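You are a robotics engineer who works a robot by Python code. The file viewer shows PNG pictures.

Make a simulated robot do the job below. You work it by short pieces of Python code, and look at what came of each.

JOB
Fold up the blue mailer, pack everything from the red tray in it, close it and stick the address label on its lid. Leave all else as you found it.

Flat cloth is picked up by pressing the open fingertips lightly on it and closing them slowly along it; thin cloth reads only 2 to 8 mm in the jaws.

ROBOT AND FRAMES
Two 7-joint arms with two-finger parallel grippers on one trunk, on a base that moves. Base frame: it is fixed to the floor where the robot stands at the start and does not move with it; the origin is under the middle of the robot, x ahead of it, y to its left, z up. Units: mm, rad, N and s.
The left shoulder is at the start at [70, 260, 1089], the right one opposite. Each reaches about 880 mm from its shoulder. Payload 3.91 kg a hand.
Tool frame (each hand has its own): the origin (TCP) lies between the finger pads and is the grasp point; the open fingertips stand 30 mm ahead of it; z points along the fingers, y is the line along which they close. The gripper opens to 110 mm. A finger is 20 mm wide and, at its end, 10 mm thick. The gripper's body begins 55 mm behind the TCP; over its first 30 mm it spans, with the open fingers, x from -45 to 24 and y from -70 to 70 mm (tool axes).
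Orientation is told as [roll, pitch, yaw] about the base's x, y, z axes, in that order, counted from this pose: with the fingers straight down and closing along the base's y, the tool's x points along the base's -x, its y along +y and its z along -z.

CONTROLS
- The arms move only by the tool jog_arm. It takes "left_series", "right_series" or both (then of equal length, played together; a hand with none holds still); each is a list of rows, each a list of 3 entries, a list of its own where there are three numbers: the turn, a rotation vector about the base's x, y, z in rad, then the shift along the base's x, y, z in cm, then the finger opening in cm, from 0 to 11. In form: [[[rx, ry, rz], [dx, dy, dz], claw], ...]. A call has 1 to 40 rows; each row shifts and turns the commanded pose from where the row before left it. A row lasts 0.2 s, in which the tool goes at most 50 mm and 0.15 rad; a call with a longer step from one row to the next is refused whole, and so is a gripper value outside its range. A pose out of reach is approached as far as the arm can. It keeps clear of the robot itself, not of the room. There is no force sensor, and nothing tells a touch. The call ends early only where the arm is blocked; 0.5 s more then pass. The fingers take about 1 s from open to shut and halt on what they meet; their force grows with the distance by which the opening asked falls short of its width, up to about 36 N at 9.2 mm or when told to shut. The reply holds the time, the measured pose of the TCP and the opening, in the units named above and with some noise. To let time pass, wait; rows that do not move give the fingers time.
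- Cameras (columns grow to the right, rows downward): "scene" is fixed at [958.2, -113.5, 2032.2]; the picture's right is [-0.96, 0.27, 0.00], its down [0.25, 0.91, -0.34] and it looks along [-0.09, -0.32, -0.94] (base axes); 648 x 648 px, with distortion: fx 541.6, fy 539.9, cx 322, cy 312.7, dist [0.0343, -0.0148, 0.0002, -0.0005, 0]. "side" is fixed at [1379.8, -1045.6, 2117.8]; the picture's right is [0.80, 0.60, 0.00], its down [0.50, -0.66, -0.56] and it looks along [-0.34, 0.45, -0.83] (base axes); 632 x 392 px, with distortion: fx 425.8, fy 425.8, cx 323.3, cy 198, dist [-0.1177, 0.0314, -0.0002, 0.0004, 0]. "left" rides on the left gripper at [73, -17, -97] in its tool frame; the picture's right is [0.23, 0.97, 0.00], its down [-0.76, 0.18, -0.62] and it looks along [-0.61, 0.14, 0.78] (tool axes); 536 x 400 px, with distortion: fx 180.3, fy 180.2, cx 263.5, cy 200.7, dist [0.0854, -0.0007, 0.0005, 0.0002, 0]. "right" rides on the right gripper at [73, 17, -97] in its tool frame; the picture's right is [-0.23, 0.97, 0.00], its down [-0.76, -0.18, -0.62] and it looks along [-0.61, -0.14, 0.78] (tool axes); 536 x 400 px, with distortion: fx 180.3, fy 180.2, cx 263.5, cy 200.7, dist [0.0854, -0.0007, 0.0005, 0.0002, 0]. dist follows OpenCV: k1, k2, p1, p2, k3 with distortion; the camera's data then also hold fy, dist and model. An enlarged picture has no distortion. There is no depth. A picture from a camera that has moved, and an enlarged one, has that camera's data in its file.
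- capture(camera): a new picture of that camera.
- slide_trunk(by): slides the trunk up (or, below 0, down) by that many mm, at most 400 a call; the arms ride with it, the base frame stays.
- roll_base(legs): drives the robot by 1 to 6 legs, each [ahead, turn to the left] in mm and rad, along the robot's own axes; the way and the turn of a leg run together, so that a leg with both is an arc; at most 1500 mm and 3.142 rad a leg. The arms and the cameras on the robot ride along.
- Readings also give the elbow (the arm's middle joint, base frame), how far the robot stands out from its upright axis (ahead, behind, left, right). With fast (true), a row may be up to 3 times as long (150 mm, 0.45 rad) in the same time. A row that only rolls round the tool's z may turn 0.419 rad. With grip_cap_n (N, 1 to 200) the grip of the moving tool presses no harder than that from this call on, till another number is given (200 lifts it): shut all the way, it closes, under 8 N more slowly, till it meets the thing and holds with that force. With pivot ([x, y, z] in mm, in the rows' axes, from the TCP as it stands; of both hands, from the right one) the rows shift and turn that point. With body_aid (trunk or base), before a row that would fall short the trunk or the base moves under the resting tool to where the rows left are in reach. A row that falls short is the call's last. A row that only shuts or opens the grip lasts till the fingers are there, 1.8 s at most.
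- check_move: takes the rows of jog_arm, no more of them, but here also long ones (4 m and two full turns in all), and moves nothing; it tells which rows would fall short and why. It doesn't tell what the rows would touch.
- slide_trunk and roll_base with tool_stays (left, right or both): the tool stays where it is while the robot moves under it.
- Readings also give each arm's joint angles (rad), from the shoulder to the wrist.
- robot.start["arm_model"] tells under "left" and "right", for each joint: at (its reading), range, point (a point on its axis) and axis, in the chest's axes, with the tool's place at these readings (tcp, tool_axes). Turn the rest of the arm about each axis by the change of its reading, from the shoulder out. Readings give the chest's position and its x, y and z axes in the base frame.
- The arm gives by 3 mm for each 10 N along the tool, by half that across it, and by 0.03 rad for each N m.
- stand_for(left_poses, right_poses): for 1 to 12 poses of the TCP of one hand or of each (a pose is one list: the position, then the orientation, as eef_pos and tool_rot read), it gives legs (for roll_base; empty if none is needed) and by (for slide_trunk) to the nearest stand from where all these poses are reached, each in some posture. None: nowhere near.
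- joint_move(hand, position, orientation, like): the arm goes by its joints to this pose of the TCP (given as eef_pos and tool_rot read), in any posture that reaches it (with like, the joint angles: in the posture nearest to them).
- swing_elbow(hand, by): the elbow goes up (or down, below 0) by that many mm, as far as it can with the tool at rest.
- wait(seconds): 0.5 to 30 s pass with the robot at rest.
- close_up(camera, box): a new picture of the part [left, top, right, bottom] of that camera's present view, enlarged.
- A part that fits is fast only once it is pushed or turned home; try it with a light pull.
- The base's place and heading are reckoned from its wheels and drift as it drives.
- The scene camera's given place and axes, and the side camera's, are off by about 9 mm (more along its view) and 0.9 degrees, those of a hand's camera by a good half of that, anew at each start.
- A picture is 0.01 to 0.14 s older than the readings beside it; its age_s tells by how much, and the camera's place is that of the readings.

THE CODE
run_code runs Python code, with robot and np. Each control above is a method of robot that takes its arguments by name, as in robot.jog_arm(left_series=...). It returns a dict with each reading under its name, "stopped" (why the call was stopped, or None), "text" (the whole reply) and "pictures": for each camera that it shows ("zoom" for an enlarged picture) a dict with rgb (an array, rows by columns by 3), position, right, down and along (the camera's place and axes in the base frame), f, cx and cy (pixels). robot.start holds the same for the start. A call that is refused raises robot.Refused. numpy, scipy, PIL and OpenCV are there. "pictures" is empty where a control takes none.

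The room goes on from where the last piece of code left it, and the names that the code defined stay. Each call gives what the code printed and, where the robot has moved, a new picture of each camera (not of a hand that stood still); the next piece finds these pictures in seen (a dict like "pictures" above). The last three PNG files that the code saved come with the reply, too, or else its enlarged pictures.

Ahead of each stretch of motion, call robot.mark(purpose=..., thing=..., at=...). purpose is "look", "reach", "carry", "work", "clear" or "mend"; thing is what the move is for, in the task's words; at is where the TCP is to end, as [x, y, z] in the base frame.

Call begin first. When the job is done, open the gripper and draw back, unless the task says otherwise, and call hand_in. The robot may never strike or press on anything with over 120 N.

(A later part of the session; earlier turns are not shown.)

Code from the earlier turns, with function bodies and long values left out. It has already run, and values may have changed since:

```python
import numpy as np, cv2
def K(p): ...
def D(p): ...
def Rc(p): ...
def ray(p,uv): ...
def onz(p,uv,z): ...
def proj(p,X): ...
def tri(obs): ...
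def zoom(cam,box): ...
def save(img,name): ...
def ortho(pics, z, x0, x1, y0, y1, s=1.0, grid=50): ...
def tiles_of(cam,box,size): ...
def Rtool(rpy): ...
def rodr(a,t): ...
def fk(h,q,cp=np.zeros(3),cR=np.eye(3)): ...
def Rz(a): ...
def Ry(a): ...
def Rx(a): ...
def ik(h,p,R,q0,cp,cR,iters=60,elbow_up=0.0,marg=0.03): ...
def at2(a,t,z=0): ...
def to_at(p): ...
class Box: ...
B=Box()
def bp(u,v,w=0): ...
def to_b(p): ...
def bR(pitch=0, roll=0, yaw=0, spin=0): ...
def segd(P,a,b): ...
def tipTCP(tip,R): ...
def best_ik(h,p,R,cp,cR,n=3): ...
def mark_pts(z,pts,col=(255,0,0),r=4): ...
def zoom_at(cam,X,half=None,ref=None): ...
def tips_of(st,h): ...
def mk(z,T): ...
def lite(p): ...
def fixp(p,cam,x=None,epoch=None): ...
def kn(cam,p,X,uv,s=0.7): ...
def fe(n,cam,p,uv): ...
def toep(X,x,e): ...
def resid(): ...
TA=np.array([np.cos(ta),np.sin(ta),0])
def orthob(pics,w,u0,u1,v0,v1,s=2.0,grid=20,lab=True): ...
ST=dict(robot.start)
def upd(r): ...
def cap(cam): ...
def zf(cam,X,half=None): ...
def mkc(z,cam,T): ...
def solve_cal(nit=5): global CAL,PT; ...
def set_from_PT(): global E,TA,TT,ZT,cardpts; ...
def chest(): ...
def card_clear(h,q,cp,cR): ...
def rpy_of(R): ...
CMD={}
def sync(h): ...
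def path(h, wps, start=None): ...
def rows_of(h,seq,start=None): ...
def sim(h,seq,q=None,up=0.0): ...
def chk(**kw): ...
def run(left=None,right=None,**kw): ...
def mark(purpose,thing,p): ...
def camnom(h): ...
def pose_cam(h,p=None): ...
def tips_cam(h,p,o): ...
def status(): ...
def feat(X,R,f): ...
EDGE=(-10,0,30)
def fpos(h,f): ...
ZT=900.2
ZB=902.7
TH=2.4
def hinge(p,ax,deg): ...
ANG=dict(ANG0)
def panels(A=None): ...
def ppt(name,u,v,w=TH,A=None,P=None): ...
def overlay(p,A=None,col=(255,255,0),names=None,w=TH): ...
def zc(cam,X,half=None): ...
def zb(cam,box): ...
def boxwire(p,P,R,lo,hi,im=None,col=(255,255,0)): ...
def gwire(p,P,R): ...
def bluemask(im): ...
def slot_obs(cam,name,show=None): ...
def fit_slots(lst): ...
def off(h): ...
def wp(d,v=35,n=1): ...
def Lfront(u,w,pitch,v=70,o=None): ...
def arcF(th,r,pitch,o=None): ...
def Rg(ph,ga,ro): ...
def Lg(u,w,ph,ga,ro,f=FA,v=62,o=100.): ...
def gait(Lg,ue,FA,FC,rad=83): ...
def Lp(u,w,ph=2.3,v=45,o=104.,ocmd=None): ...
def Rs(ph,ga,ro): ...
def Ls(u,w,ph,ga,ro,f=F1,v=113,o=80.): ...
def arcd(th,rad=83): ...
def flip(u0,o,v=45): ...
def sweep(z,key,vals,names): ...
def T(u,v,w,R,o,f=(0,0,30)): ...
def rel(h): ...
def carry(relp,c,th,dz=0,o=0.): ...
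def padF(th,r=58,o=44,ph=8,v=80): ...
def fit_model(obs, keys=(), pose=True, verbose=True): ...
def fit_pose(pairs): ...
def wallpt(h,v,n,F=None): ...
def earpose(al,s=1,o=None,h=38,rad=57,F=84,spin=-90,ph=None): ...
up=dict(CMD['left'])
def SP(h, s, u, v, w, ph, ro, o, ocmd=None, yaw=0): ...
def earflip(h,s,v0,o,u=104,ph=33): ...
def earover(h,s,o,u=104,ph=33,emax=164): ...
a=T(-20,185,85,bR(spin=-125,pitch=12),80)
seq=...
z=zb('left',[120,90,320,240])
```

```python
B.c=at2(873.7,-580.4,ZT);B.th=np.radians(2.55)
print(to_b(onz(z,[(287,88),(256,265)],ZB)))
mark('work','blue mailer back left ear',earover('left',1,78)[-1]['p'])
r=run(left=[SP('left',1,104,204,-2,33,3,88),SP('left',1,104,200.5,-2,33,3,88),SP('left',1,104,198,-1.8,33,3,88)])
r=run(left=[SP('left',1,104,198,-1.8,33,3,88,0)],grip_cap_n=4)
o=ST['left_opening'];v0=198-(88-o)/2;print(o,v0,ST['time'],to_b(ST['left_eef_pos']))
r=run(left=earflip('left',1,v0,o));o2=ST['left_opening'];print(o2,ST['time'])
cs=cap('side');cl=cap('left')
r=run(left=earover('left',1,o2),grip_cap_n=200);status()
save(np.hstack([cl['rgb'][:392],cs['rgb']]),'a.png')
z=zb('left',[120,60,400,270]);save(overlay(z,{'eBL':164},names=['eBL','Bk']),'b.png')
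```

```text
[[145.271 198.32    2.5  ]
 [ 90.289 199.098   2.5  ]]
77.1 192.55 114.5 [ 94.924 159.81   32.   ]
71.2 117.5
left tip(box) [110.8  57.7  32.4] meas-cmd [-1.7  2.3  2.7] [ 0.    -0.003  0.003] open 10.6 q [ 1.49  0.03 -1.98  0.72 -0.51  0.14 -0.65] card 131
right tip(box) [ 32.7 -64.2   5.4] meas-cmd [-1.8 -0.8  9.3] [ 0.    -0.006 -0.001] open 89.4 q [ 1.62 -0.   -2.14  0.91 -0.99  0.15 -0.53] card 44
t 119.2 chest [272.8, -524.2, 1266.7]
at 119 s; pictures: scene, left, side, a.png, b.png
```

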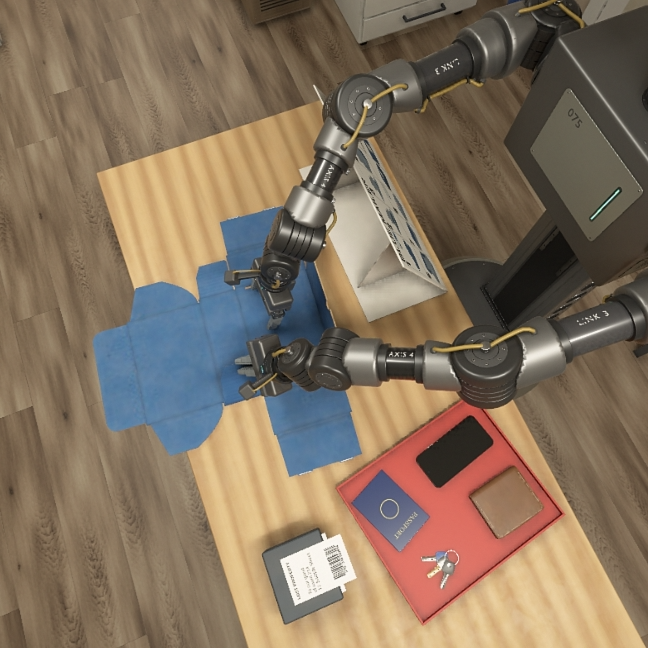

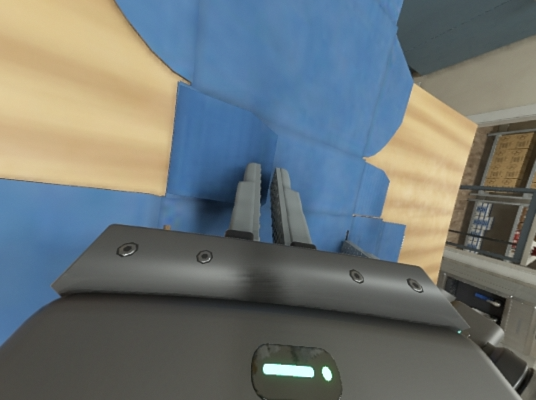

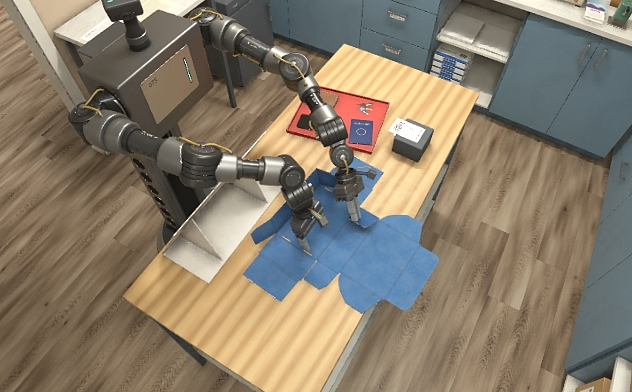

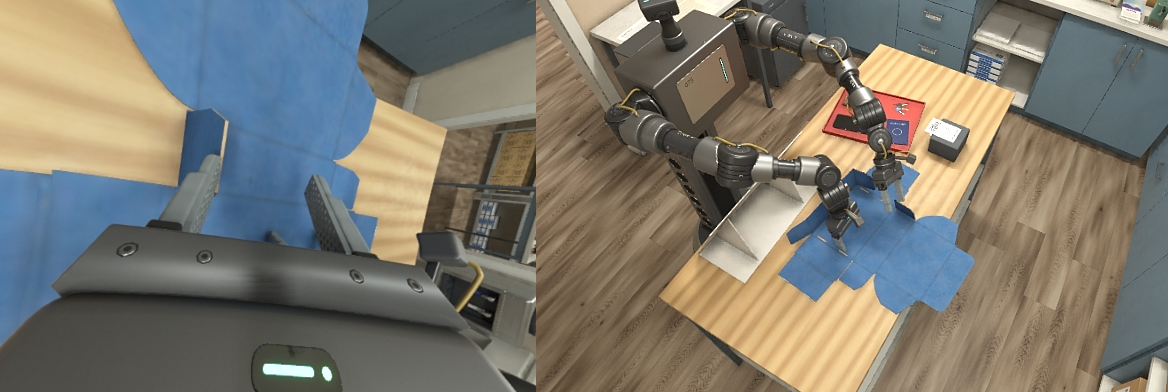

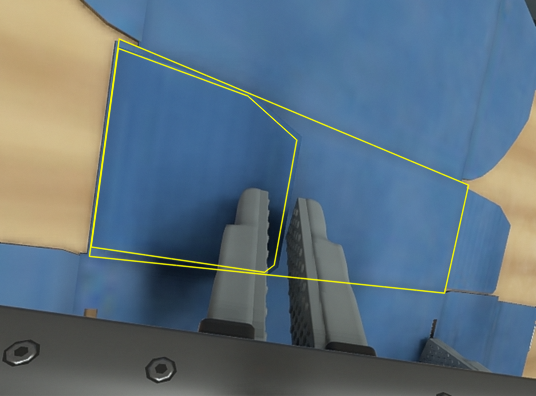

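```python
def earback(h,s,u=104,ph=33,o=10.6):
    out=[]
    for e,r_ in [(150,70),(132,72),(114,74),(98,79),(90,92)]:
        t=np.radians(e);out.append(SP(h,s,u,122.5+r_*np.cos(t)+1.2*np.sin(t),1.2+r_*np.sin(t)-1.2*np.cos(t),ph,25-(150-e)/5,o))
    return out
sL=earback('left',1)
RHL=bR(pitch=25,spin=180)
def hold(u,v,dz,R,o): 
    X=bp(u,v,0);X[2]=ZB+dz;return dict(p=feat(X,R,EDGE),R=R,o=float(o))
sL+=path('left',[wp(hold(50,75,80,bR(pitch=28,roll=-5,spin=180),40),40),wp(hold(26,51,14,RHL,70),30),wp(hold(25,50,-7,RHL,70),8)],sL[-1])
sR=[dict(CMD['right'])]*3
sR+=path('right',[(CMD['right']['p']+[0,0,22],None,None,14),wp(SP('right',-1,80,185,35,26,3,88),35),wp(SP('right',-1,104,206,7,33,3,88),20)])
chk(left=sL,right=sR+earflip('right',-1,196.5,78)+earover('right',-1,78))
def arm_caps(h,q):
    cp,cR=chest();p,R,P,A=fk(h,q,cp,cR)
    return [(P[3],P[4],48),(P[4],P[5],50),(P[5],p-R[:,2]*120,48),(p+R@[0,-40,-80],p+R@[0,40,-80],33),(p+R@[-32,0,-75],p+R@[-32,0,-90],22),(p+R@[77,0,-108],p+R@[30,0,-135],24)]
def mutual(sL,sR):
    cp,cR=chest();q={h:np.array(ST[h+'_joint angles']) for h in('left','right')};out=[]
    n=max(len(sL),len(sR))
    for i in range(n):
        C={}
        for h,s in (('left',sL),('right',sR)):
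            d=s[min(i,len(s)-1)] if s else CMD[h]
            q[h],_,_=ik(h,d['p'],d['R'],q[h],cp,cR,iters=20);C[h]=arm_caps(h,q[h])
            C[h]+=[(d['p']+d['R']@[0,y*(d['o']/2+7),-50],d['p']+d['R']@[0,y*(d['o']/2+5),25],12) for y in(-1,1)]
        out.append(round(min(segd(np.linspace(a,b,6),c,e).min()-r1-r2 for a,b,r1 in C['left'] for c,e,r2 in C['right'])))
    return out
print(mutual(sL,sR+[sR[-1]]*5+earflip('right',-1,196.5,78)+earover('right',-1,78)))
```

```text
left 13 rows; sim (np.float64(0.0), 56, array([ 1.58, -0.13, -2.13,  0.89, -0.89, -0.02, -0.55])) | every row is in reach
right 26 rows; sim (np.float64(0.0), 16, array([ 1.53,  0.25, -1.99,  1.07, -0.53, -0.12, -0.45])) | every row is in reach
[45, 58, 73, 83, 90, 76, 70, 81, 79, 78, 86, 86, 86, 86, 86, 86, 82, 81, 78, 77, 80, 81, 77, 70, 61, 52, 43, 36, 34, 33, 33]
at 119 s; pictures: scene, side
```

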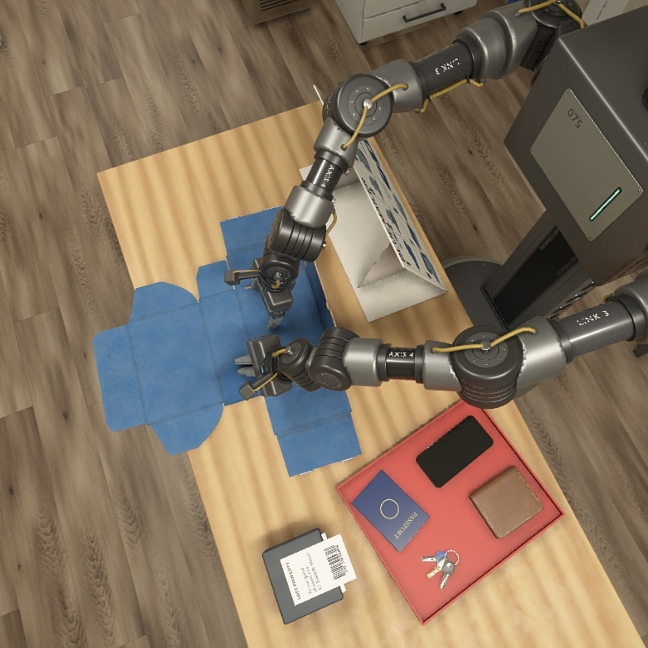

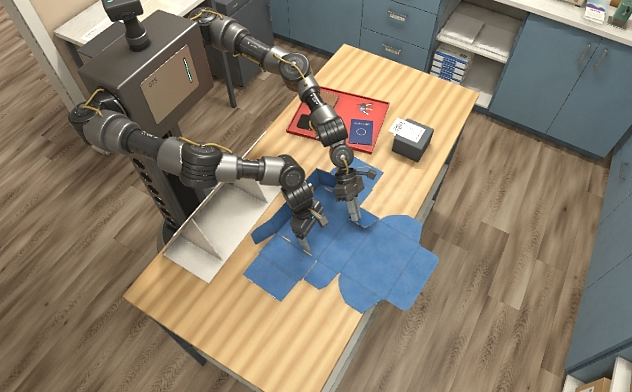

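```python
def simall(h,seq):
    cp,cR=chest();q=np.array(ST[h+'_joint angles']);out=[]
    for s in seq:
        q,e,er=ik(h,s['p'],s['R'],q,cp,cR,iters=25);out.append((round(card_clear(h,q,cp,cR)),round(e+100*er)))
    return [o[0] for o in out],max(o[1] for o in out),q.round(2)
for ph in (22,27,33):
  for u in (100,):
    s=path('right',[(CMD['right']['p']+[0,0,22],None,None,14),wp(SP('right',-1,80,185,35,ph-4,3,88),35),wp(SP('right',-1,u,206,7,ph,3,88),20)])+earflip('right',-1,196.5,78,u,ph)+earover('right',-1,78,u,ph)
    print(ph,u,simall('right',s))
```

```text
22 100 ([45, 53, 58, 62, 64, 53, 41, 41, 51, 62, 72, 77, 78, 73, 66, 58, 50, 39, 30, 24, 21, 21], 0, array([ 1.53,  0.17, -1.97,  0.82, -0.66,  0.2 , -0.54]))
27 100 ([45, 53, 58, 62, 65, 53, 41, 41, 50, 62, 73, 79, 79, 75, 67, 60, 51, 41, 32, 25, 22, 22], 0, array([ 1.53,  0.22, -1.97,  0.96, -0.6 ,  0.04, -0.49]))
33 100 ([45, 53, 58, 60, 60, 48, 36, 36, 46, 57, 68, 73, 74, 69, 62, 55, 46, 36, 27, 20, 17, 17], 0, array([ 1.54,  0.25, -1.99,  1.09, -0.53, -0.13, -0.44]))
at 119 s; pictures: none, as the robot has not moved
```

```python
sL=earback('left',1)
sL+=path('left',[wp(hold(55,78,88,bR(pitch=28,roll=-5,spin=180),40),40),wp(hold(26,51,14,RHL,70),30),wp(hold(25,50,-7,RHL,70),8)],sL[-1])
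sR=[dict(CMD['right'])]*3
sR+=path('right',[(CMD['right']['p']+[0,0,22],None,None,14),wp(SP('right',-1,80,185,35,22,3,88),35),wp(SP('right',-1,104,206,7,25,3,88),20)])
mark('reach','blue mailer back right ear',sR[-1]['p'])
r=run(left=sL,right=sR);status();print(to_b(fpos('right',(-10,44,30))),to_b(fpos('right',(-10,-44,30))))
im=fit_slots([('scene','slotRf'),('scene','slotRb'),('side','slotLb'),('side','slotRf'),('scene','slotLb')])
ANG['eBL']=85
z=zb('right',[230,90,430,240]);save(overlay(z),'a.png')
z2=zc('scene',[bp(110,130,30)]);save(sweep(z2,'eBL',[70,80,90],['Bk','eBL']),'b.png')
```

```text
left tip(box) [35.6 53.5  6.9] meas-cmd [1.1 3.5 7. ] [ 0.002 -0.009  0.002] open 69.4 q [ 1.58 -0.12 -2.1   0.9  -0.9  -0.04 -0.57] card 61
right tip(box) [ 111.7 -161.5   13.8] meas-cmd [-1.3  0.6  0.3] [-0.001  0.003  0.005] open 88.1 q [ 1.6   0.18 -2.14  0.87 -0.83  0.06 -0.62] card 40
t 122.8 chest [272.2, -524.6, 1267.0]
[ 102.86  -205.314    7.291] [ 102.395 -117.433   11.845]
scene slotRf [0.4 0.1]
scene slotRb [0.2 0.7]
side slotLb [-0.9  0.9]
side slotRf None
scene slotLb [-1.   0.9]
box [ 873.4 -579.8  900.2] 2.86 res [0.2 0.1 0.1 0.2]
at 123 s; pictures: scene, right, left, side, a.png, b.png
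```

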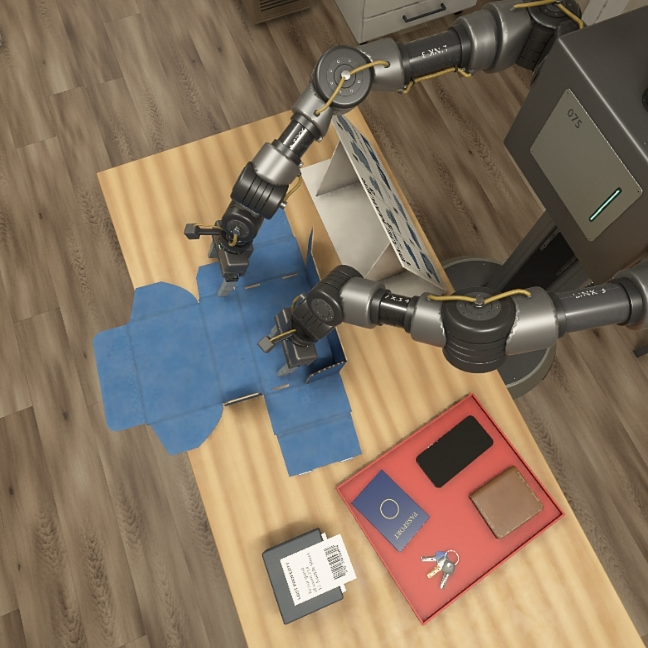

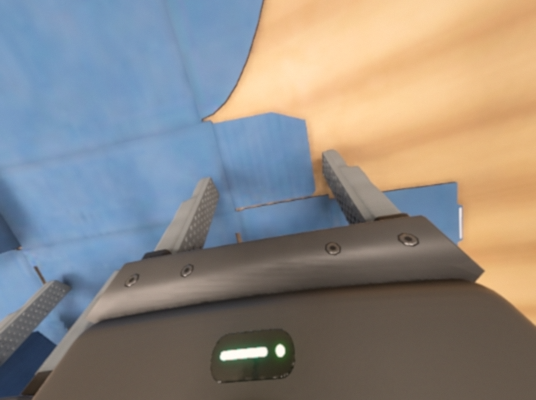

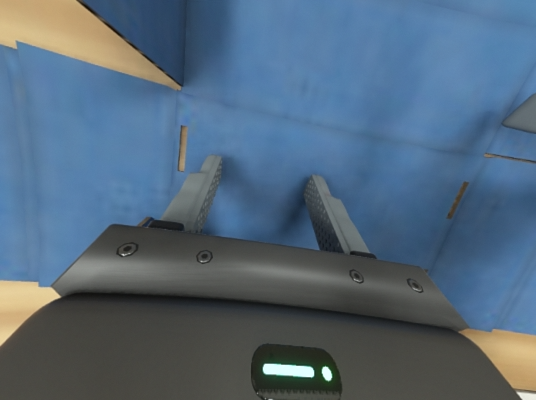

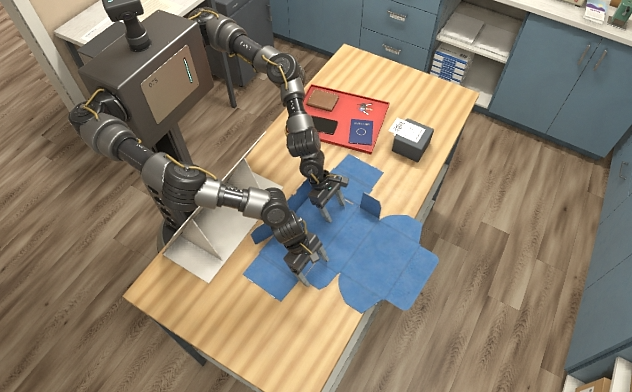

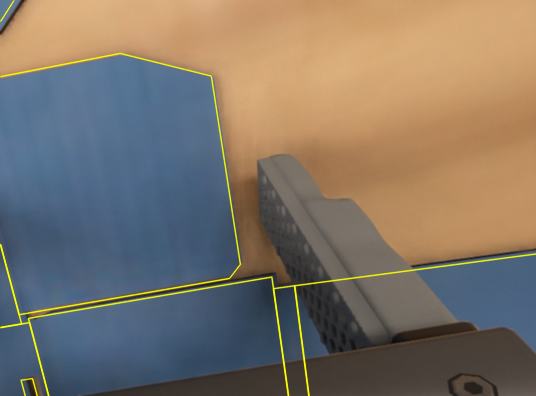

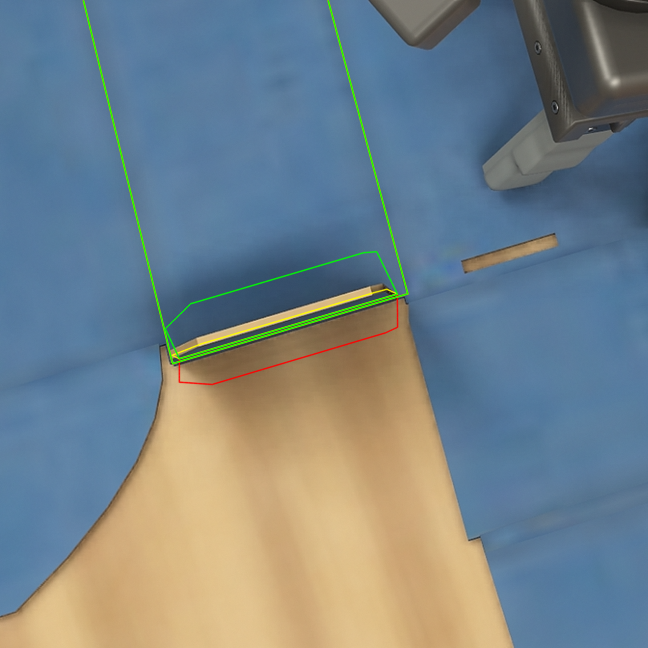

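```python
ANG['eBL']=80.5
def earflip(h,s,v0,o,u=104,ph=25,rm=20):
    out=[]
    for e,ro in [(5,3),(16,3),(31,3),(47,5),(63,9),(78,13),(92,17),(105,rm)]:
        t=np.radians(e);out.append(SP(h,s,u,v0-74+74*np.cos(t),1.0+74*np.sin(t),ph,ro,o,o-5))
    return out
def earover(h,s,o,u=104,ph=25,emax=167,rm=20):
    out=[]
    for e,r_,f in [(118,73,.85),(131,72,.68),(143,71,.5),(153,70,.33),(162,69,.2),(emax,68,.15),(emax,68,.15)]:
        t=np.radians(e);n=np.array([np.sin(t),-np.cos(t)]);P=np.array([122.5,1.2])+r_*np.array([np.cos(t),np.sin(t)])+1.2*n
        q=9*np.array([np.cos(np.radians(rm)),-np.sin(np.radians(rm))]);P=P-n*min(0,q@n) if e>140 else P
        out.append(SP(h,s,u,P[0],P[1],ph,rm,o*f))
    return out
s=earflip('right',-1,195,78)+earover('right',-1,78);print(simall('right',s),mutual([],s))
mark('work','blue mailer back right ear',s[-1]['p'])
r=run(right=[SP('right',-1,104,204.5,-2,25,3,88),SP('right',-1,104,201,-2,25,3,88),SP('right',-1,104,198.5,-1.8,25,3,88)])
r=run(right=[SP('right',-1,104,198.5,-1.8,25,3,88,0)],grip_cap_n=4)
o=ST['right_opening'];v0=198.5-(88-o)/2;print(o,v0,ST['time'],to_b(ST['right_eef_pos']))
r=run(right=earflip('right',-1,v0,o));o2=ST['right_opening'];print(o2,ST['time'])
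r=run(right=earover('right',-1,o2),grip_cap_n=200);status()
z=zb('right',[130,60,410,270]);save(overlay(z,{'eBR':167},names=['eBR','Bk']),'b.png')
```

```text
([38, 48, 60, 70, 76, 77, 74, 68, 62, 53, 44, 35, 27, 23, 23], 0, array([ 1.54,  0.12, -2.  ,  0.81, -0.69,  0.12, -0.54])) [87, 87, 86, 85, 87, 81, 73, 64, 55, 45, 41, 41, 39, 37, 37]
83.9 196.45 128.7 [ 100.484 -158.378   33.2  ]
77.7 130.8
left tip(box) [35.9 53.2  6.9] meas-cmd [0.8 3.9 7.1] [ 0.003 -0.009  0.005] open 69.4 q [ 1.59 -0.12 -2.09  0.9  -0.91 -0.04 -0.56] card 61
right tip(box) [112.7 -53.6  26. ] meas-cmd [-0.3 -0.8  1.3] [-0.001 -0.    -0.002] open 11.4 q [ 1.55  0.12 -2.02  0.82 -0.68  0.12 -0.52] card 24
t 132.6 chest [272.0, -523.4, 1264.5]
at 133 s; pictures: scene, right, side, b.png
```

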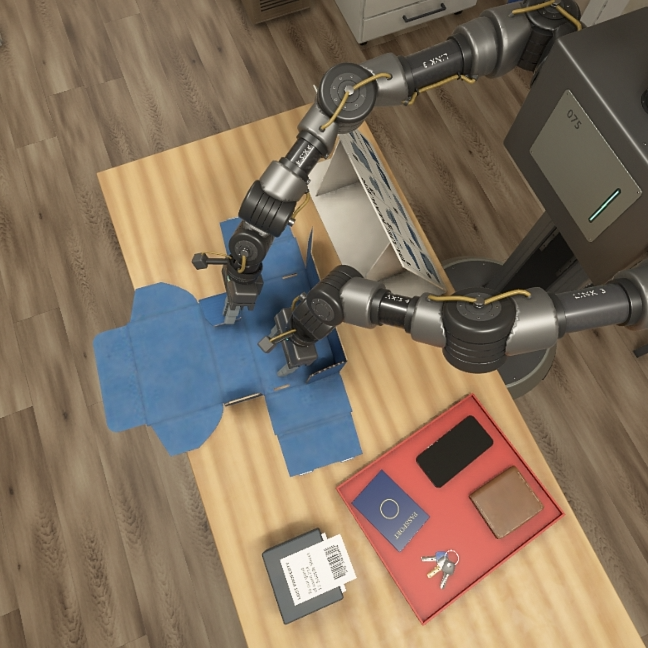

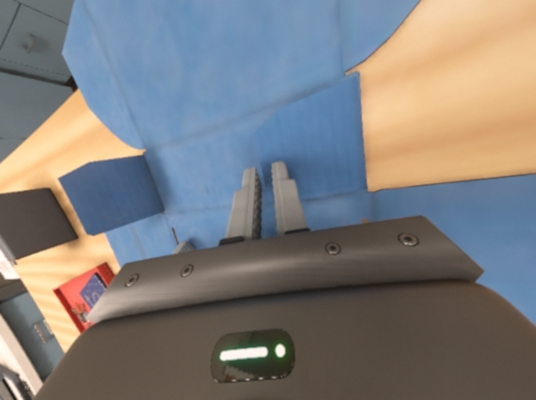

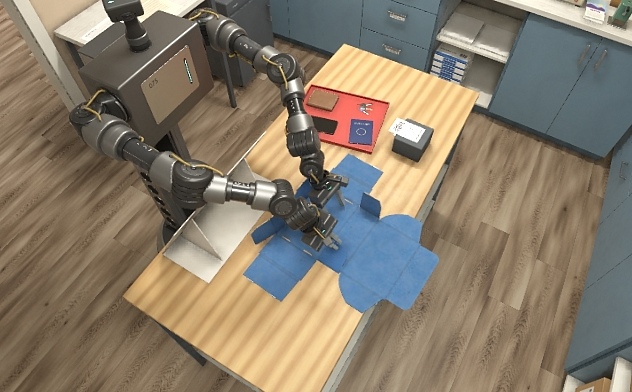

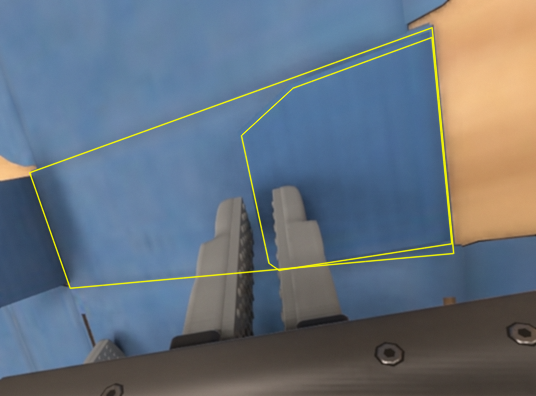

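```python
PIV=(0,0,18)
def earpin(th,ph,o,h=50,s=60,v=-122.5):
    t=np.radians(th);return T(81+h*np.cos(t)-s*np.sin(t),v,1.2+h*np.sin(t)+s*np.cos(t),bR(pitch=ph,spin=180),o,PIV)
seq=[]
for e,r_,ro,o,u,ph in [(152,68,18,20,105,26),(134,66,14,30,108,28),(116,63,9,36,112,30),(100,59,4,36,116,32),(86,55,0,36,120,33)]:
    t=np.radians(e);seq.append(SP('right',-1,u,122.5+r_*np.cos(t)+1.2*np.sin(t),1.2+r_*np.sin(t)-1.2*np.cos(t),ph,ro,o))
seq+=path('right',[wp(earpin(0,34,24),9)],seq[-1])
arc=[earpin(t,34-12*t/86,0) for t in (3,9,17,26,35,44,53,62,70,77,82,86)]
print(simall('right',seq+arc),mutual([],seq+arc));chk(right=seq+arc)
mark('reach','blue mailer back right ear',seq[-1]['p'])
r=run(right=seq);status()
z=zb('right',[150,60,390,240]);save(overlay(z,{'eBR':86},names=['eBR','Bk']),'b.png')
```

```text
([38, 53, 63, 65, 62, 59, 56, 53, 56, 62, 68, 74, 78, 80, 80, 79, 76, 73, 71, 69], 0, array([ 1.72,  0.21, -2.08,  1.29, -1.01, -0.09, -0.35])) [42, 43, 49, 57, 59, 62, 65, 69, 68, 66, 64, 61, 58, 55, 51, 47, 44, 41, 39, 37]
right 20 rows; sim (np.float64(0.0), 38, array([ 1.72,  0.21, -2.08,  1.29, -1.01, -0.09, -0.35])) | every row is in reach
left tip(box) [35.9 53.2  6.8] meas-cmd [0.8 3.9 7. ] [ 0.002 -0.008  0.005] open 69.4 q [ 1.59 -0.12 -2.09  0.9  -0.91 -0.04 -0.56] card 61
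right tip(box) [ 138.8 -123.6   51.7] meas-cmd [ 1.1 -1.2  0.5] [ 0.003 -0.001  0.004] open 24.2 q [ 1.64  0.09 -2.15  0.86 -0.82 -0.08 -0.57] card 53
t 134.7 chest [272.1, -523.3, 1264.5]
at 135 s; pictures: scene, right, side, b.png
```

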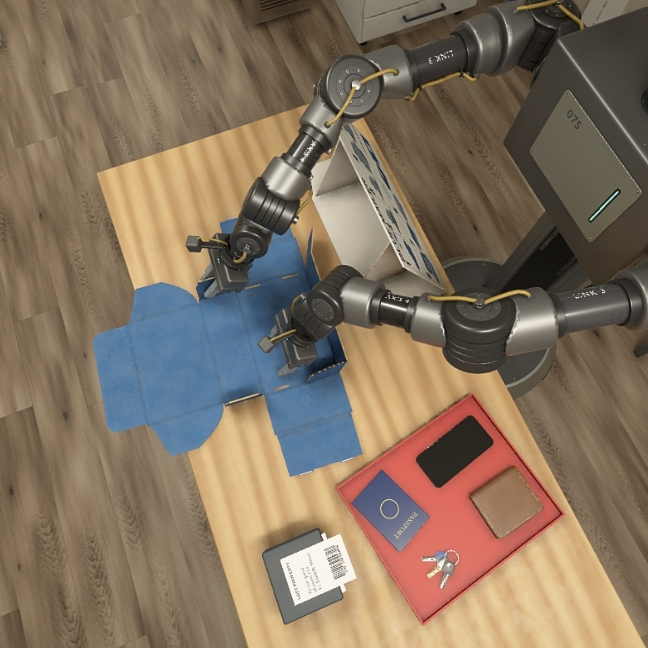

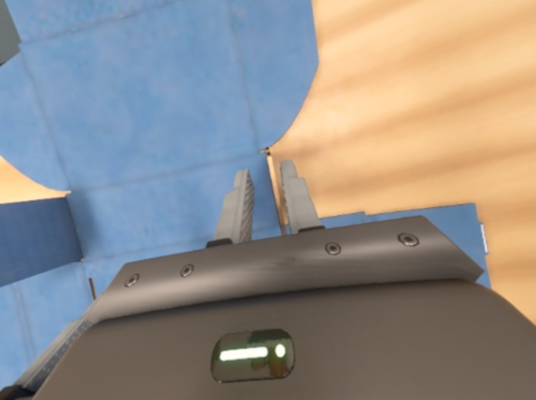

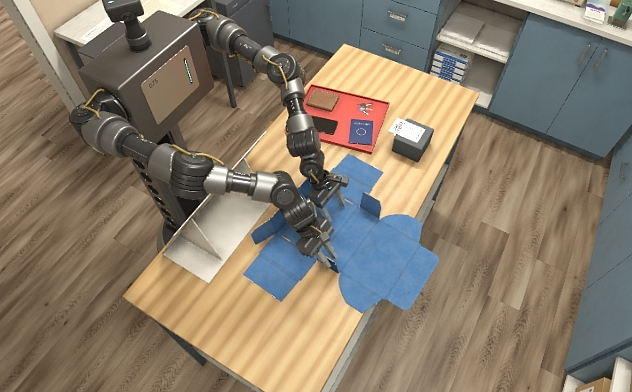

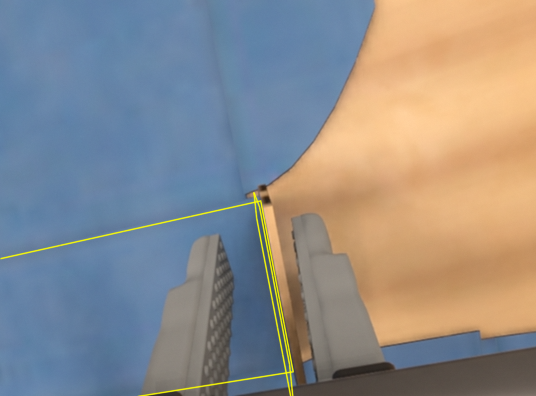

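```python
mark('work','blue mailer back wall',arc[-1]['p'])
r=run(right=[dict(CMD['right'],o=0.)],grip_cap_n=8);print(ST['right_opening'],ST['time'])
r=run(right=arc[:6]);status()
z=zc('side',[bp(130,0,80)],90);save(overlay(z,{'Bk':44,'eBR':90},names=['Bk','eBL','eBR','lid','base']),'a.png')
```

```text
2.4 136.3
left tip(box) [34.1 50.7  6.6] meas-cmd [-0.6  1.4  6.9] [ 0.     0.    -0.007] open 69.5 q [ 1.58 -0.11 -2.1   0.9  -0.91 -0.04 -0.57] card 62
right tip(box) [  82.  -125.5   70.9] meas-cmd [ 0.8 -2.7  2.2] [-0.    -0.017 -0.013] open 3.4 q [ 1.73  0.17 -2.11  1.14 -0.95 -0.11 -0.43] card 81
t 138.2 chest [272.3, -523.5, 1267.1]
at 138 s; pictures: scene, right, side, a.png
```

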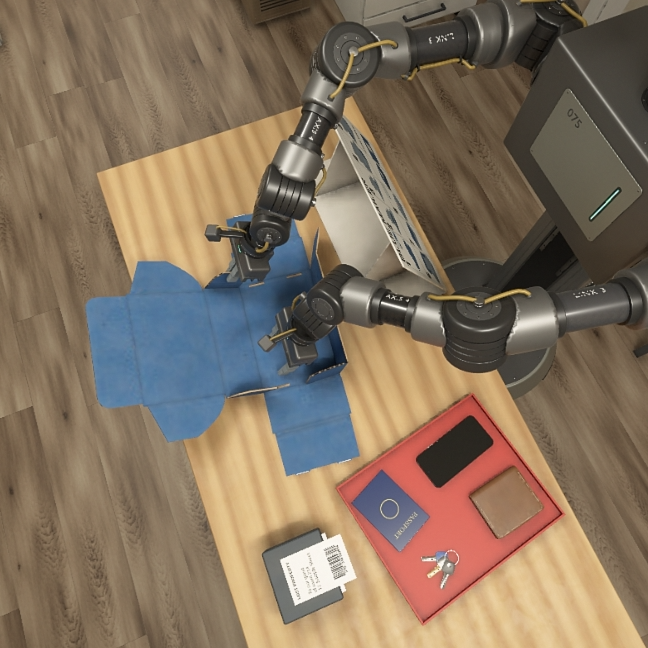

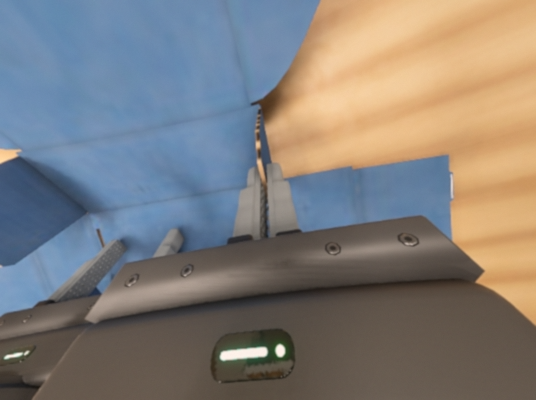

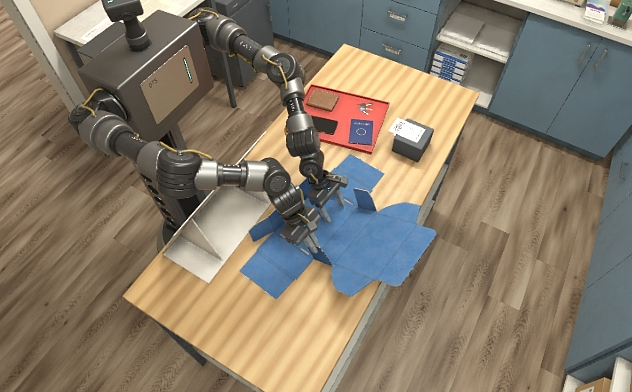

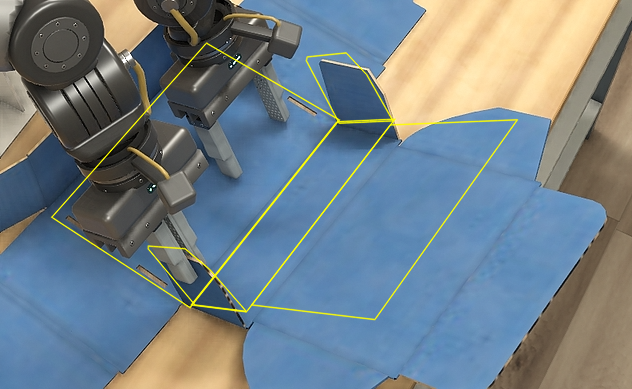

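```python
za=zc('side',[bp(120,0,50)],70);zb_=zc('scene',[bp(130,130,30)],60);zc_=zc('side',[bp(100,-125,40)])
save(za,'a.png');save(zb_,'b.png');save(zc_,'c.png')
print(robot.capture(camera='right')['text'])
im=fit_slots([('scene','slotRf'),('side','slotLb'),('scene','slotLb'),('side','slotRb')])
```

```text
taken
scene slotRf [-9.1  1.5]
side slotLb [-1.  -1.4]
scene slotLb None
side slotRb [-9.2 -1.7]
box [ 868.4 -579.4  900.2] 0.89 res [0.  0.2 0.3]
at 138 s; pictures: a.png, b.png, c.png
```

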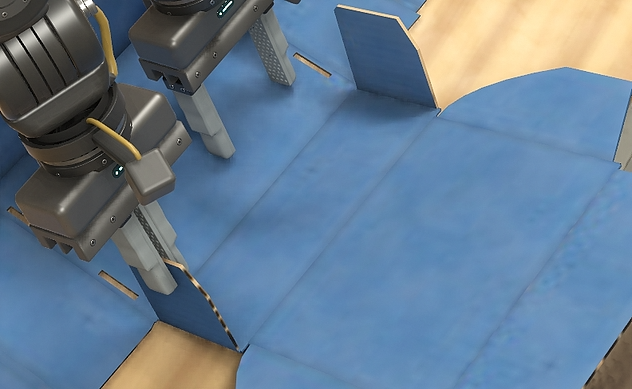

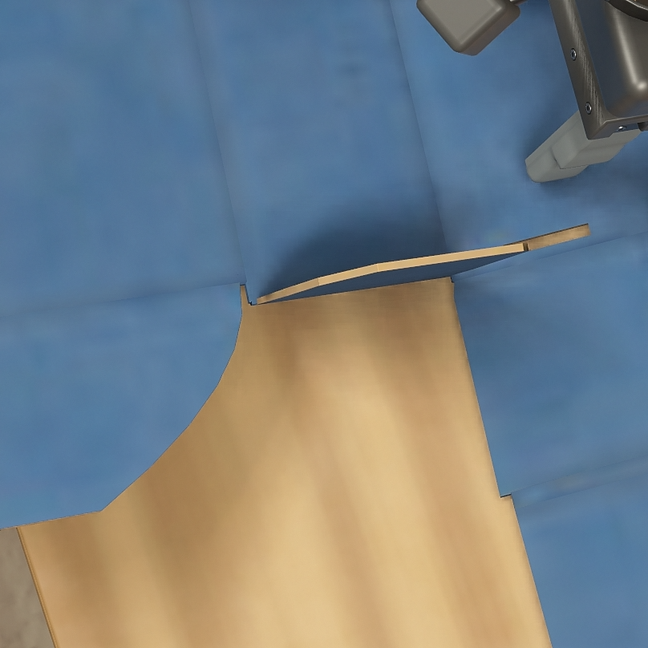

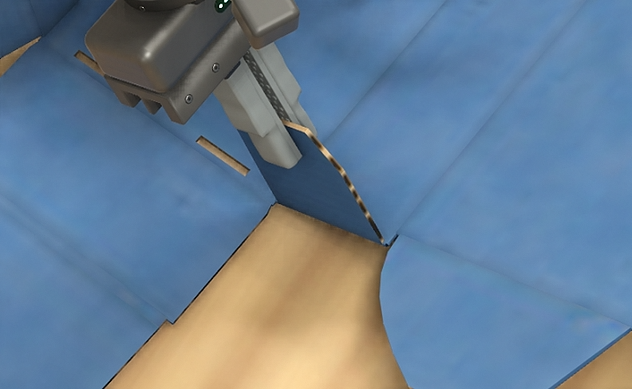

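```python
ANG.update(Bk=28,eBR=90,lid=-10)
fit_model([(za,'Bk',164.5,122.5,TH,(440,112)),(za,'Bk',164.5,-122.5,TH,(241,351)),(za,'eBL',146,199.5,TH/2,(398,17)),(za,'lid',323,114.5,TH,(619,163)),
 (zb_,'Bk',164.5,122.5,TH,(250,304)),(zb_,'eBL',146,199.5,TH/2,(381,267)),(zb_,'wL',234,188,TH,(102,511)),(zc_,'Bk',164.5,-122.5,TH,(387,246)),(zc_,'eBR',146,-199.5,TH/2,(309,131)),(zc_,'eBR',158.5,-174.5,TH/2,(340,173))],['Bk','lid','eBL','eBR'],False)
def in_panel(name,X):
    T_=panels()[name][0];return (np.linalg.inv(T_)@np.r_[to_b(X),1])[:3]
q=in_panel('eBR',fpos('right',PIV));print('h,s',q[0]-81,-q[1]-122.5,q[2])
q=in_panel('eBR',fpos('right',(0,0,30)));print('tip h,s',q[0]-81,-q[1]-122.5,q[2])
save(overlay(za),'a.png');status()
```

```text
box [ 868.4 -579.4  900.2] 0.89 {'Bk': 28.1, 'lid': 0.2, 'eBL': 80.9, 'eBR': 91.9} res [2.4 0.5 0.8 0.5 0.6 1.8 0.4 1.  0.9 1.4]
h,s 41.749442806781616 68.61147228046696 -0.9742186940587971
tip h,s 41.906179141268694 56.62295654826494 -0.4732952865468194
left tip(box) [37.4 52.   6.6] meas-cmd [-0.6  1.4  6.9] [ 0.     0.    -0.007] open 69.5 q [ 1.58 -0.11 -2.1   0.9  -0.91 -0.04 -0.57] card 62
right tip(box) [  91.3 -122.3   70.9] meas-cmd [ 0.8 -2.7  2.2] [-0.    -0.017 -0.013] open 3.4 q [ 1.73  0.17 -2.11  1.14 -0.95 -0.11 -0.43] card 81
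t 138.2 chest [272.3, -523.5, 1267.1]
at 138 s; pictures: a.png
```

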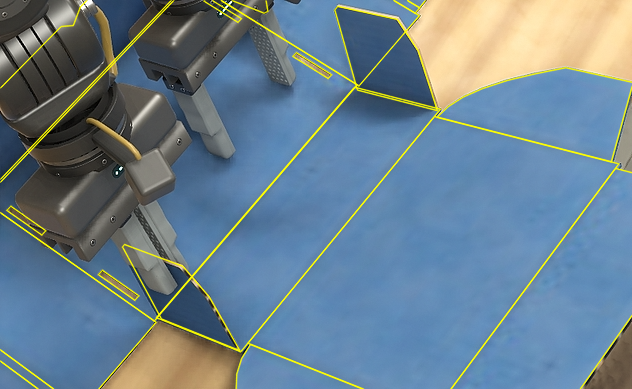

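```python
def ear_state(verbose=True):
    q=in_panel('eBR',fpos('right',PIV));t=in_panel('eBR',fpos('right',(0,0,30)))
    print('pivot h,s',round(q[0]-81,1),round(-q[1]-122.5,1),'tip',round(t[0]-81,1),round(-t[1]-122.5,1));return q[0]-81,-q[1]-122.5
print(to_b(CMD['right']['p']+CMD['right']['R']@PIV), to_b(earpin(28,28,0,41.7,68)['p']+earpin(28,28,0)['R']@PIV))
seq=[earpin(t,ph,0,41.5-0.06*(t-28),67.5-0.12*(t-28),-121.5) for t,ph in [(29,28.5),(30,29),(35,31),(41,33),(47,35),(52,37)]]
print(simall('right',seq+[earpin(86,37,0,38,62)]))
sL=path('left',[(CMD['left']['p']-[0,0,3],None,None,3)])
r=run(left=sL,right=seq,grip_cap_n=16);status()
im=fit_slots([('scene','slotRf'),('side','slotLb'),('side','slotRb')])
za=zc('side',[bp(110,0,60)],70);save(sweep(za,'Bk',[40,50,60],['Bk','eBL','eBR']),'a.png')
```

```text
[  84.5   -119.58    79.093] [  85.895 -122.5     80.817]
([81, 80, 77, 72, 65, 58, 29], 0, array([ 1.69,  0.24, -2.13,  1.53, -0.96, -0.5 , -0.15]))
left tip(box) [36.2 52.3  6.3] meas-cmd [-1.9  1.7  9.5] [ 0.    -0.003 -0.01 ] open 69.5 q [ 1.58 -0.11 -2.1   0.9  -0.9  -0.04 -0.57] card 60
right tip(box) [  62.3 -123.4   68.8] meas-cmd [-0.1 -1.8  5.5] [-0.    -0.02  -0.005] open 2.3 q [ 1.73  0.23 -2.11  1.43 -0.95 -0.42 -0.23] card 57
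t 139.9 chest [270.4, -524.1, 1266.1]
scene slotRf [-3.1  1. ]
side slotLb [-0.   0.2]
side slotRb [-2.6 -0.3]
box [ 867.  -578.8  900.2] 0.21 res [0.2 0.2 0.3]
at 140 s; pictures: scene, right, side, a.png
```

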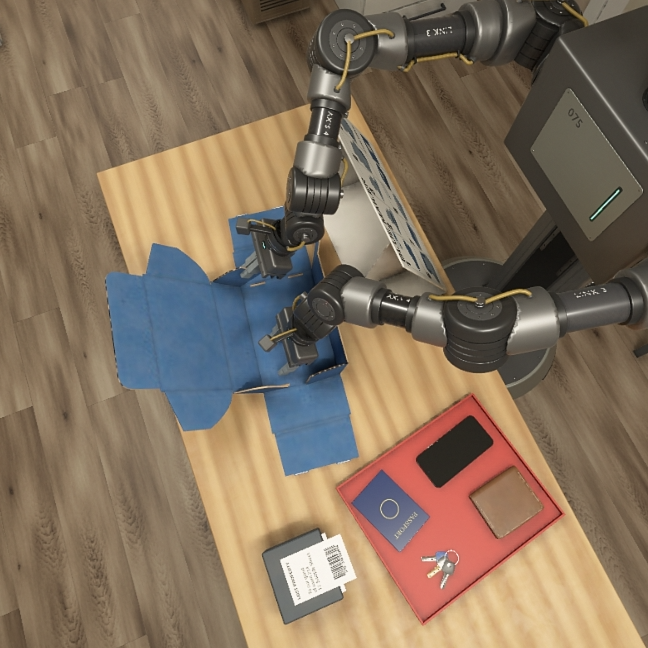

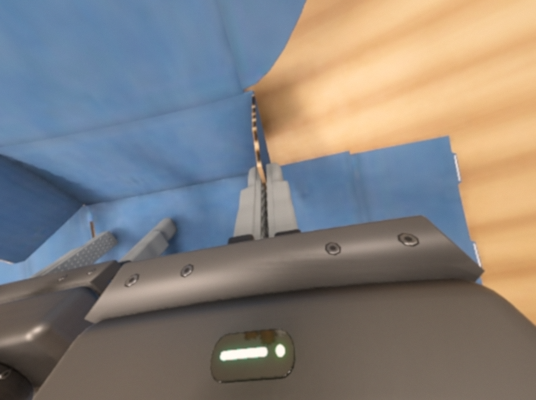

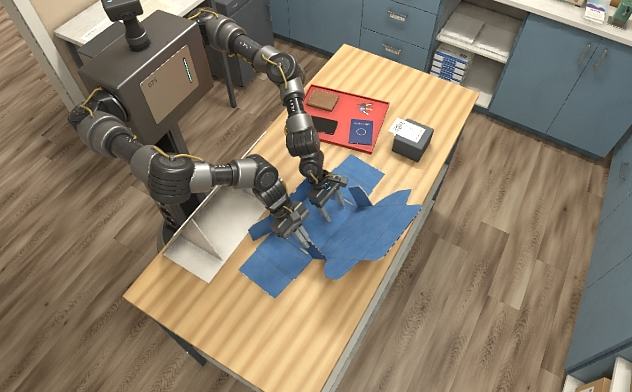

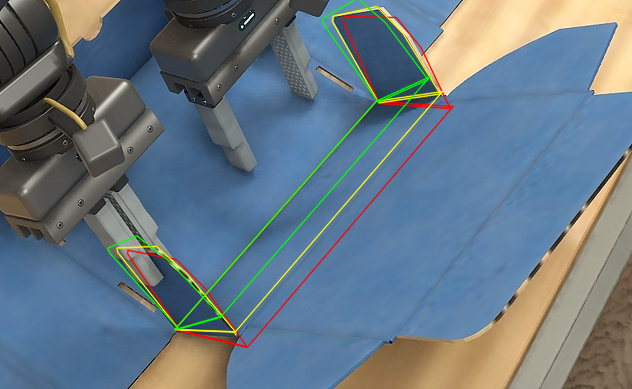

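```python
ANG['Bk']=48.5
h_,s_=ear_state()
seq=[earpin(t,ph,0,h_-0.03*(t-48),s_-3-0.04*(t-48),-121.5) for t,ph in [(53,37),(59,36),(65,35),(71,34),(77,33),(82,32),(86,31),(89,30)]]
print(to_b(CMD['right']['p']+CMD['right']['R']@PIV),to_b(seq[0]['p']+seq[0]['R']@PIV),simall('right',seq),mutual([],seq))
r=run(right=seq);status()
im=fit_slots([('scene','slotRf'),('side','slotLb'),('side','slotRb'),('left','slotLb')])
za=zc('side',[bp(60,0,100)],90);save(sweep(za,'Bk',[70,80,90],['Bk','eBL','eBR','lid']),'a.png')
```

```text
pivot h,s 42.4 68.3 tip 40.2 56.5
[  57.642 -121.275   72.552] [  54.386 -121.5     74.112] ([57, 55, 53, 50, 47, 44, 43, 42], 0, array([ 1.7 ,  0.23, -2.09,  1.47, -1.  , -0.34, -0.18])) [40, 39, 38, 37, 35, 34, 34, 33]
left tip(box) [38.5 52.9  6.9] meas-cmd [-0.5  2.3 10.1] [ 0.002 -0.007 -0.009] open 69.6 q [ 1.58 -0.12 -2.1   0.9  -0.9  -0.04 -0.58] card 60
right tip(box) [  22.4 -121.    39.9] meas-cmd [-2.1  0.6  6.6] [-0.001 -0.019 -0.001] open 2.4 q [ 1.7   0.23 -2.08  1.49 -1.02 -0.37 -0.16] card 44
t 141.9 chest [269.8, -523.2, 1266.5]
scene slotRf None
side slotLb None
side slotRb None
left slotLb [2.4 0.4]
at 142 s; pictures: scene, right, side, a.png
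```

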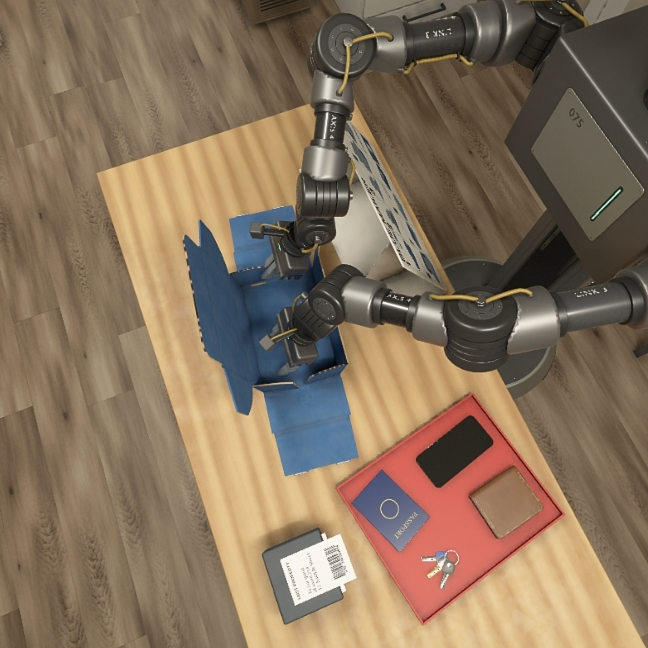

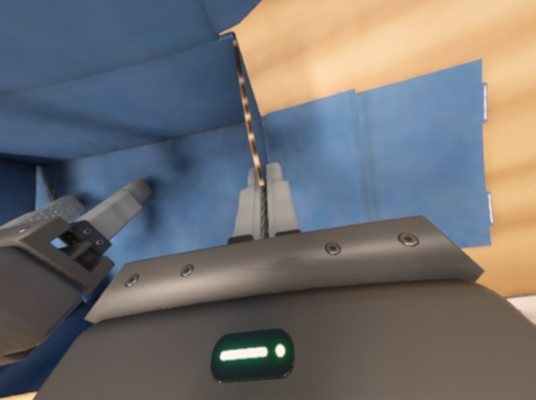

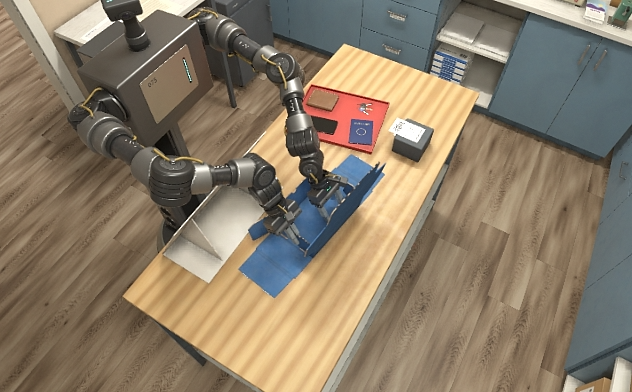

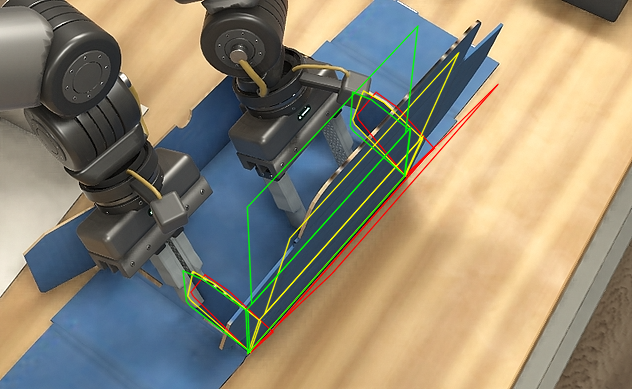

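```python
ANG['Bk']=80
zs_=zc('scene',[bp(0,150,40)],75);save(zs_,'a.png')
zd_=zc('side',[bp(20,-180,60)],70);save(zd_,'b.png')
zl_=zb('left',[60,0,360,224]);save(zl_,'c.png')
```

```text
at 142 s; pictures: a.png, b.png, c.png
```

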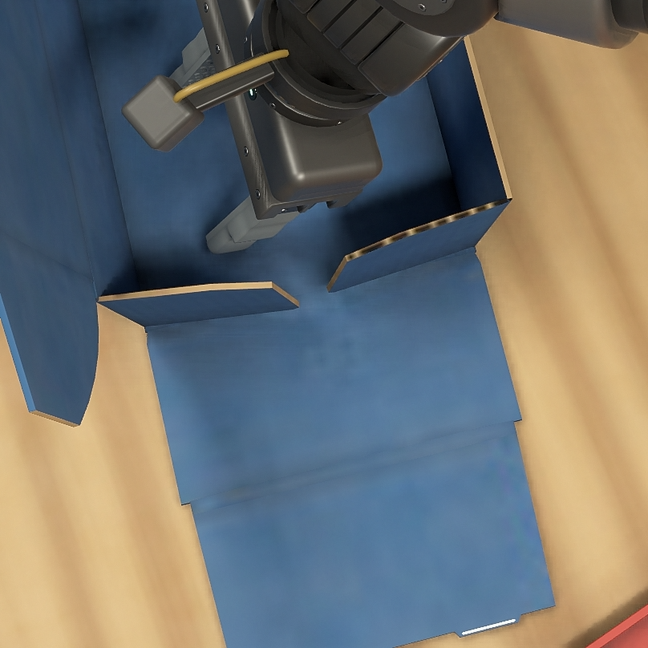

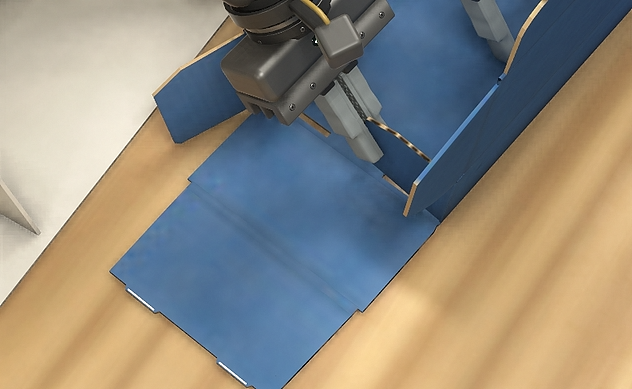

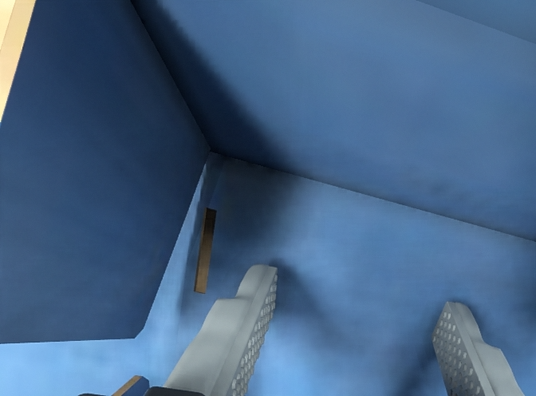

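```python
H2=TH/2
fit_model([(zs_,'oL',82.6,208.5,TH,(181,504)),(zs_,'oL',-82.6,208.5,TH,(522,420)),(zs_,'iL',-75.6,296,TH,(555,606)),(zd_,'iR',-75.6,-296,TH,(110,270)),(zd_,'oR',82.6,-208.5,TH,(361,310)),
 (zs_,'eBL',146,199.5,H2,(272,285)),(zs_,'eBL',162,122.5,H2,(100,299)),(zs_,'eBL',88.5,199.5,H2,(298,305)),
 (zs_,'eFL',-146,199.5,H2,(346,259)),(zs_,'eFL',-162,122.5,H2,(510,201)),(zs_,'eFL',-88.5,199.5,H2,(330,289)),
 (zs_,'wL',234,188,H2,(79,424)),(zs_,'wL',291,188,H2,(31,411)),(zd_,'wR',291,-188,H2,(416,181)),(zd_,'wR',234,-188,H2,(405,214)),(zd_,'eFR',-146,-199.5,H2,(153,96)),(zd_,'eFR',-86,-198,TH,(177,143))],['Bk','eBL','F','eFL','lid','eFR'])
ANG['eBR']=90;h_,s_=ear_state()
```

```text
box [ 866.5 -578.   900.2] -0.1 {'Bk': 79.4, 'eBL': 81.2, 'F': 79.9, 'eFL': 84.1, 'lid': -0.8, 'eFR': -21.4} res [0.6 1.1 0.2 0.7 0.9 0.6 0.8 0.8 0.5 0.2 1.2 1.  0.7 1.3 0.6 0.7 0.7]
pivot h,s 36.4 71.4 tip 27.5 63.4
at 142 s; pictures: none, as the robot has not moved
```

```python
def rot_about(d,axis,deg,pt):
    M=rodr(Rz(B.th)@np.array(axis,float),np.radians(deg));return dict(p=pt+M@(d['p']-pt),R=M@d['R'],o=d['o'])
def RF(h,s,u,v,w,ph,ro,o,f='back'):
    # inboard finger: 'back' = its outer tip edge, 'pad' = its pad tip edge; 'out' = outboard pad tip edge
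    R=bR(pitch=ph,roll=-s*ro,spin=180);y={'back':o/2+10,'pad':o/2,'out':-o/2}[f]
    return dict(p=feat(bp(u,s*v,w),R,(0,s*y,30)),R=R,o=float(o))
d0=dict(CMD['right']);d0['p']=d0['p']+[0,0,3]
dB=rot_about(d0,(0,-1,0),7.5,bp(81,0,1.2))
shift=TA*12
def tilted(fr,fb=1,fs=1):
    d=rot_about(d0,(0,-1,0),7.5*fb,bp(81,0,1.2));d=rot_about(d,(1,0,0),6*fr,bp(0,-125.5,0));d['p']=d['p']+shift*fs;return d
sL=path('left',[(CMD['left']['p']+[0,0,14],None,None,14),wp(hold(10,62,100,bR(pitch=20,spin=180),50),45),wp(RF('left',1,0,215,112,12,10,10),45),wp(RF('left',1,2,305,70,8,22,0),45),wp(RF('left',1,2,308,16,8,25,0),25)])
sR=[dict(CMD['right'])]*2+[d0]+[tilted(0,f,f) for f in (0.15,0.4,0.7,0.9,1)]+[tilted(f) for f in (0.15,0.4,0.7,0.9,1)]
chk(left=sL,right=sR);print(simall('right',sR),mutual(sL,sR))
```

```text
left 14 rows; sim (np.float64(0.0), 59, array([ 1.5 ,  0.25, -2.33,  0.39, -0.73,  1.04, -1.06])) | every row is in reach
right 13 rows; sim (np.float64(0.0), 19, array([ 1.66,  0.31, -2.1 ,  1.57, -0.86, -0.54, -0.17])) | every row is in reach
([42, 42, 44, 41, 36, 30, 26, 24, 23, 22, 21, 20, 19], 0, array([ 1.66,  0.31, -2.1 ,  1.57, -0.86, -0.54, -0.17])) [29, 32, 45, 66, 108, 153, 198, 243, 275, 310, 347, 350, 352, 354]
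at 142 s; pictures: scene, side
```

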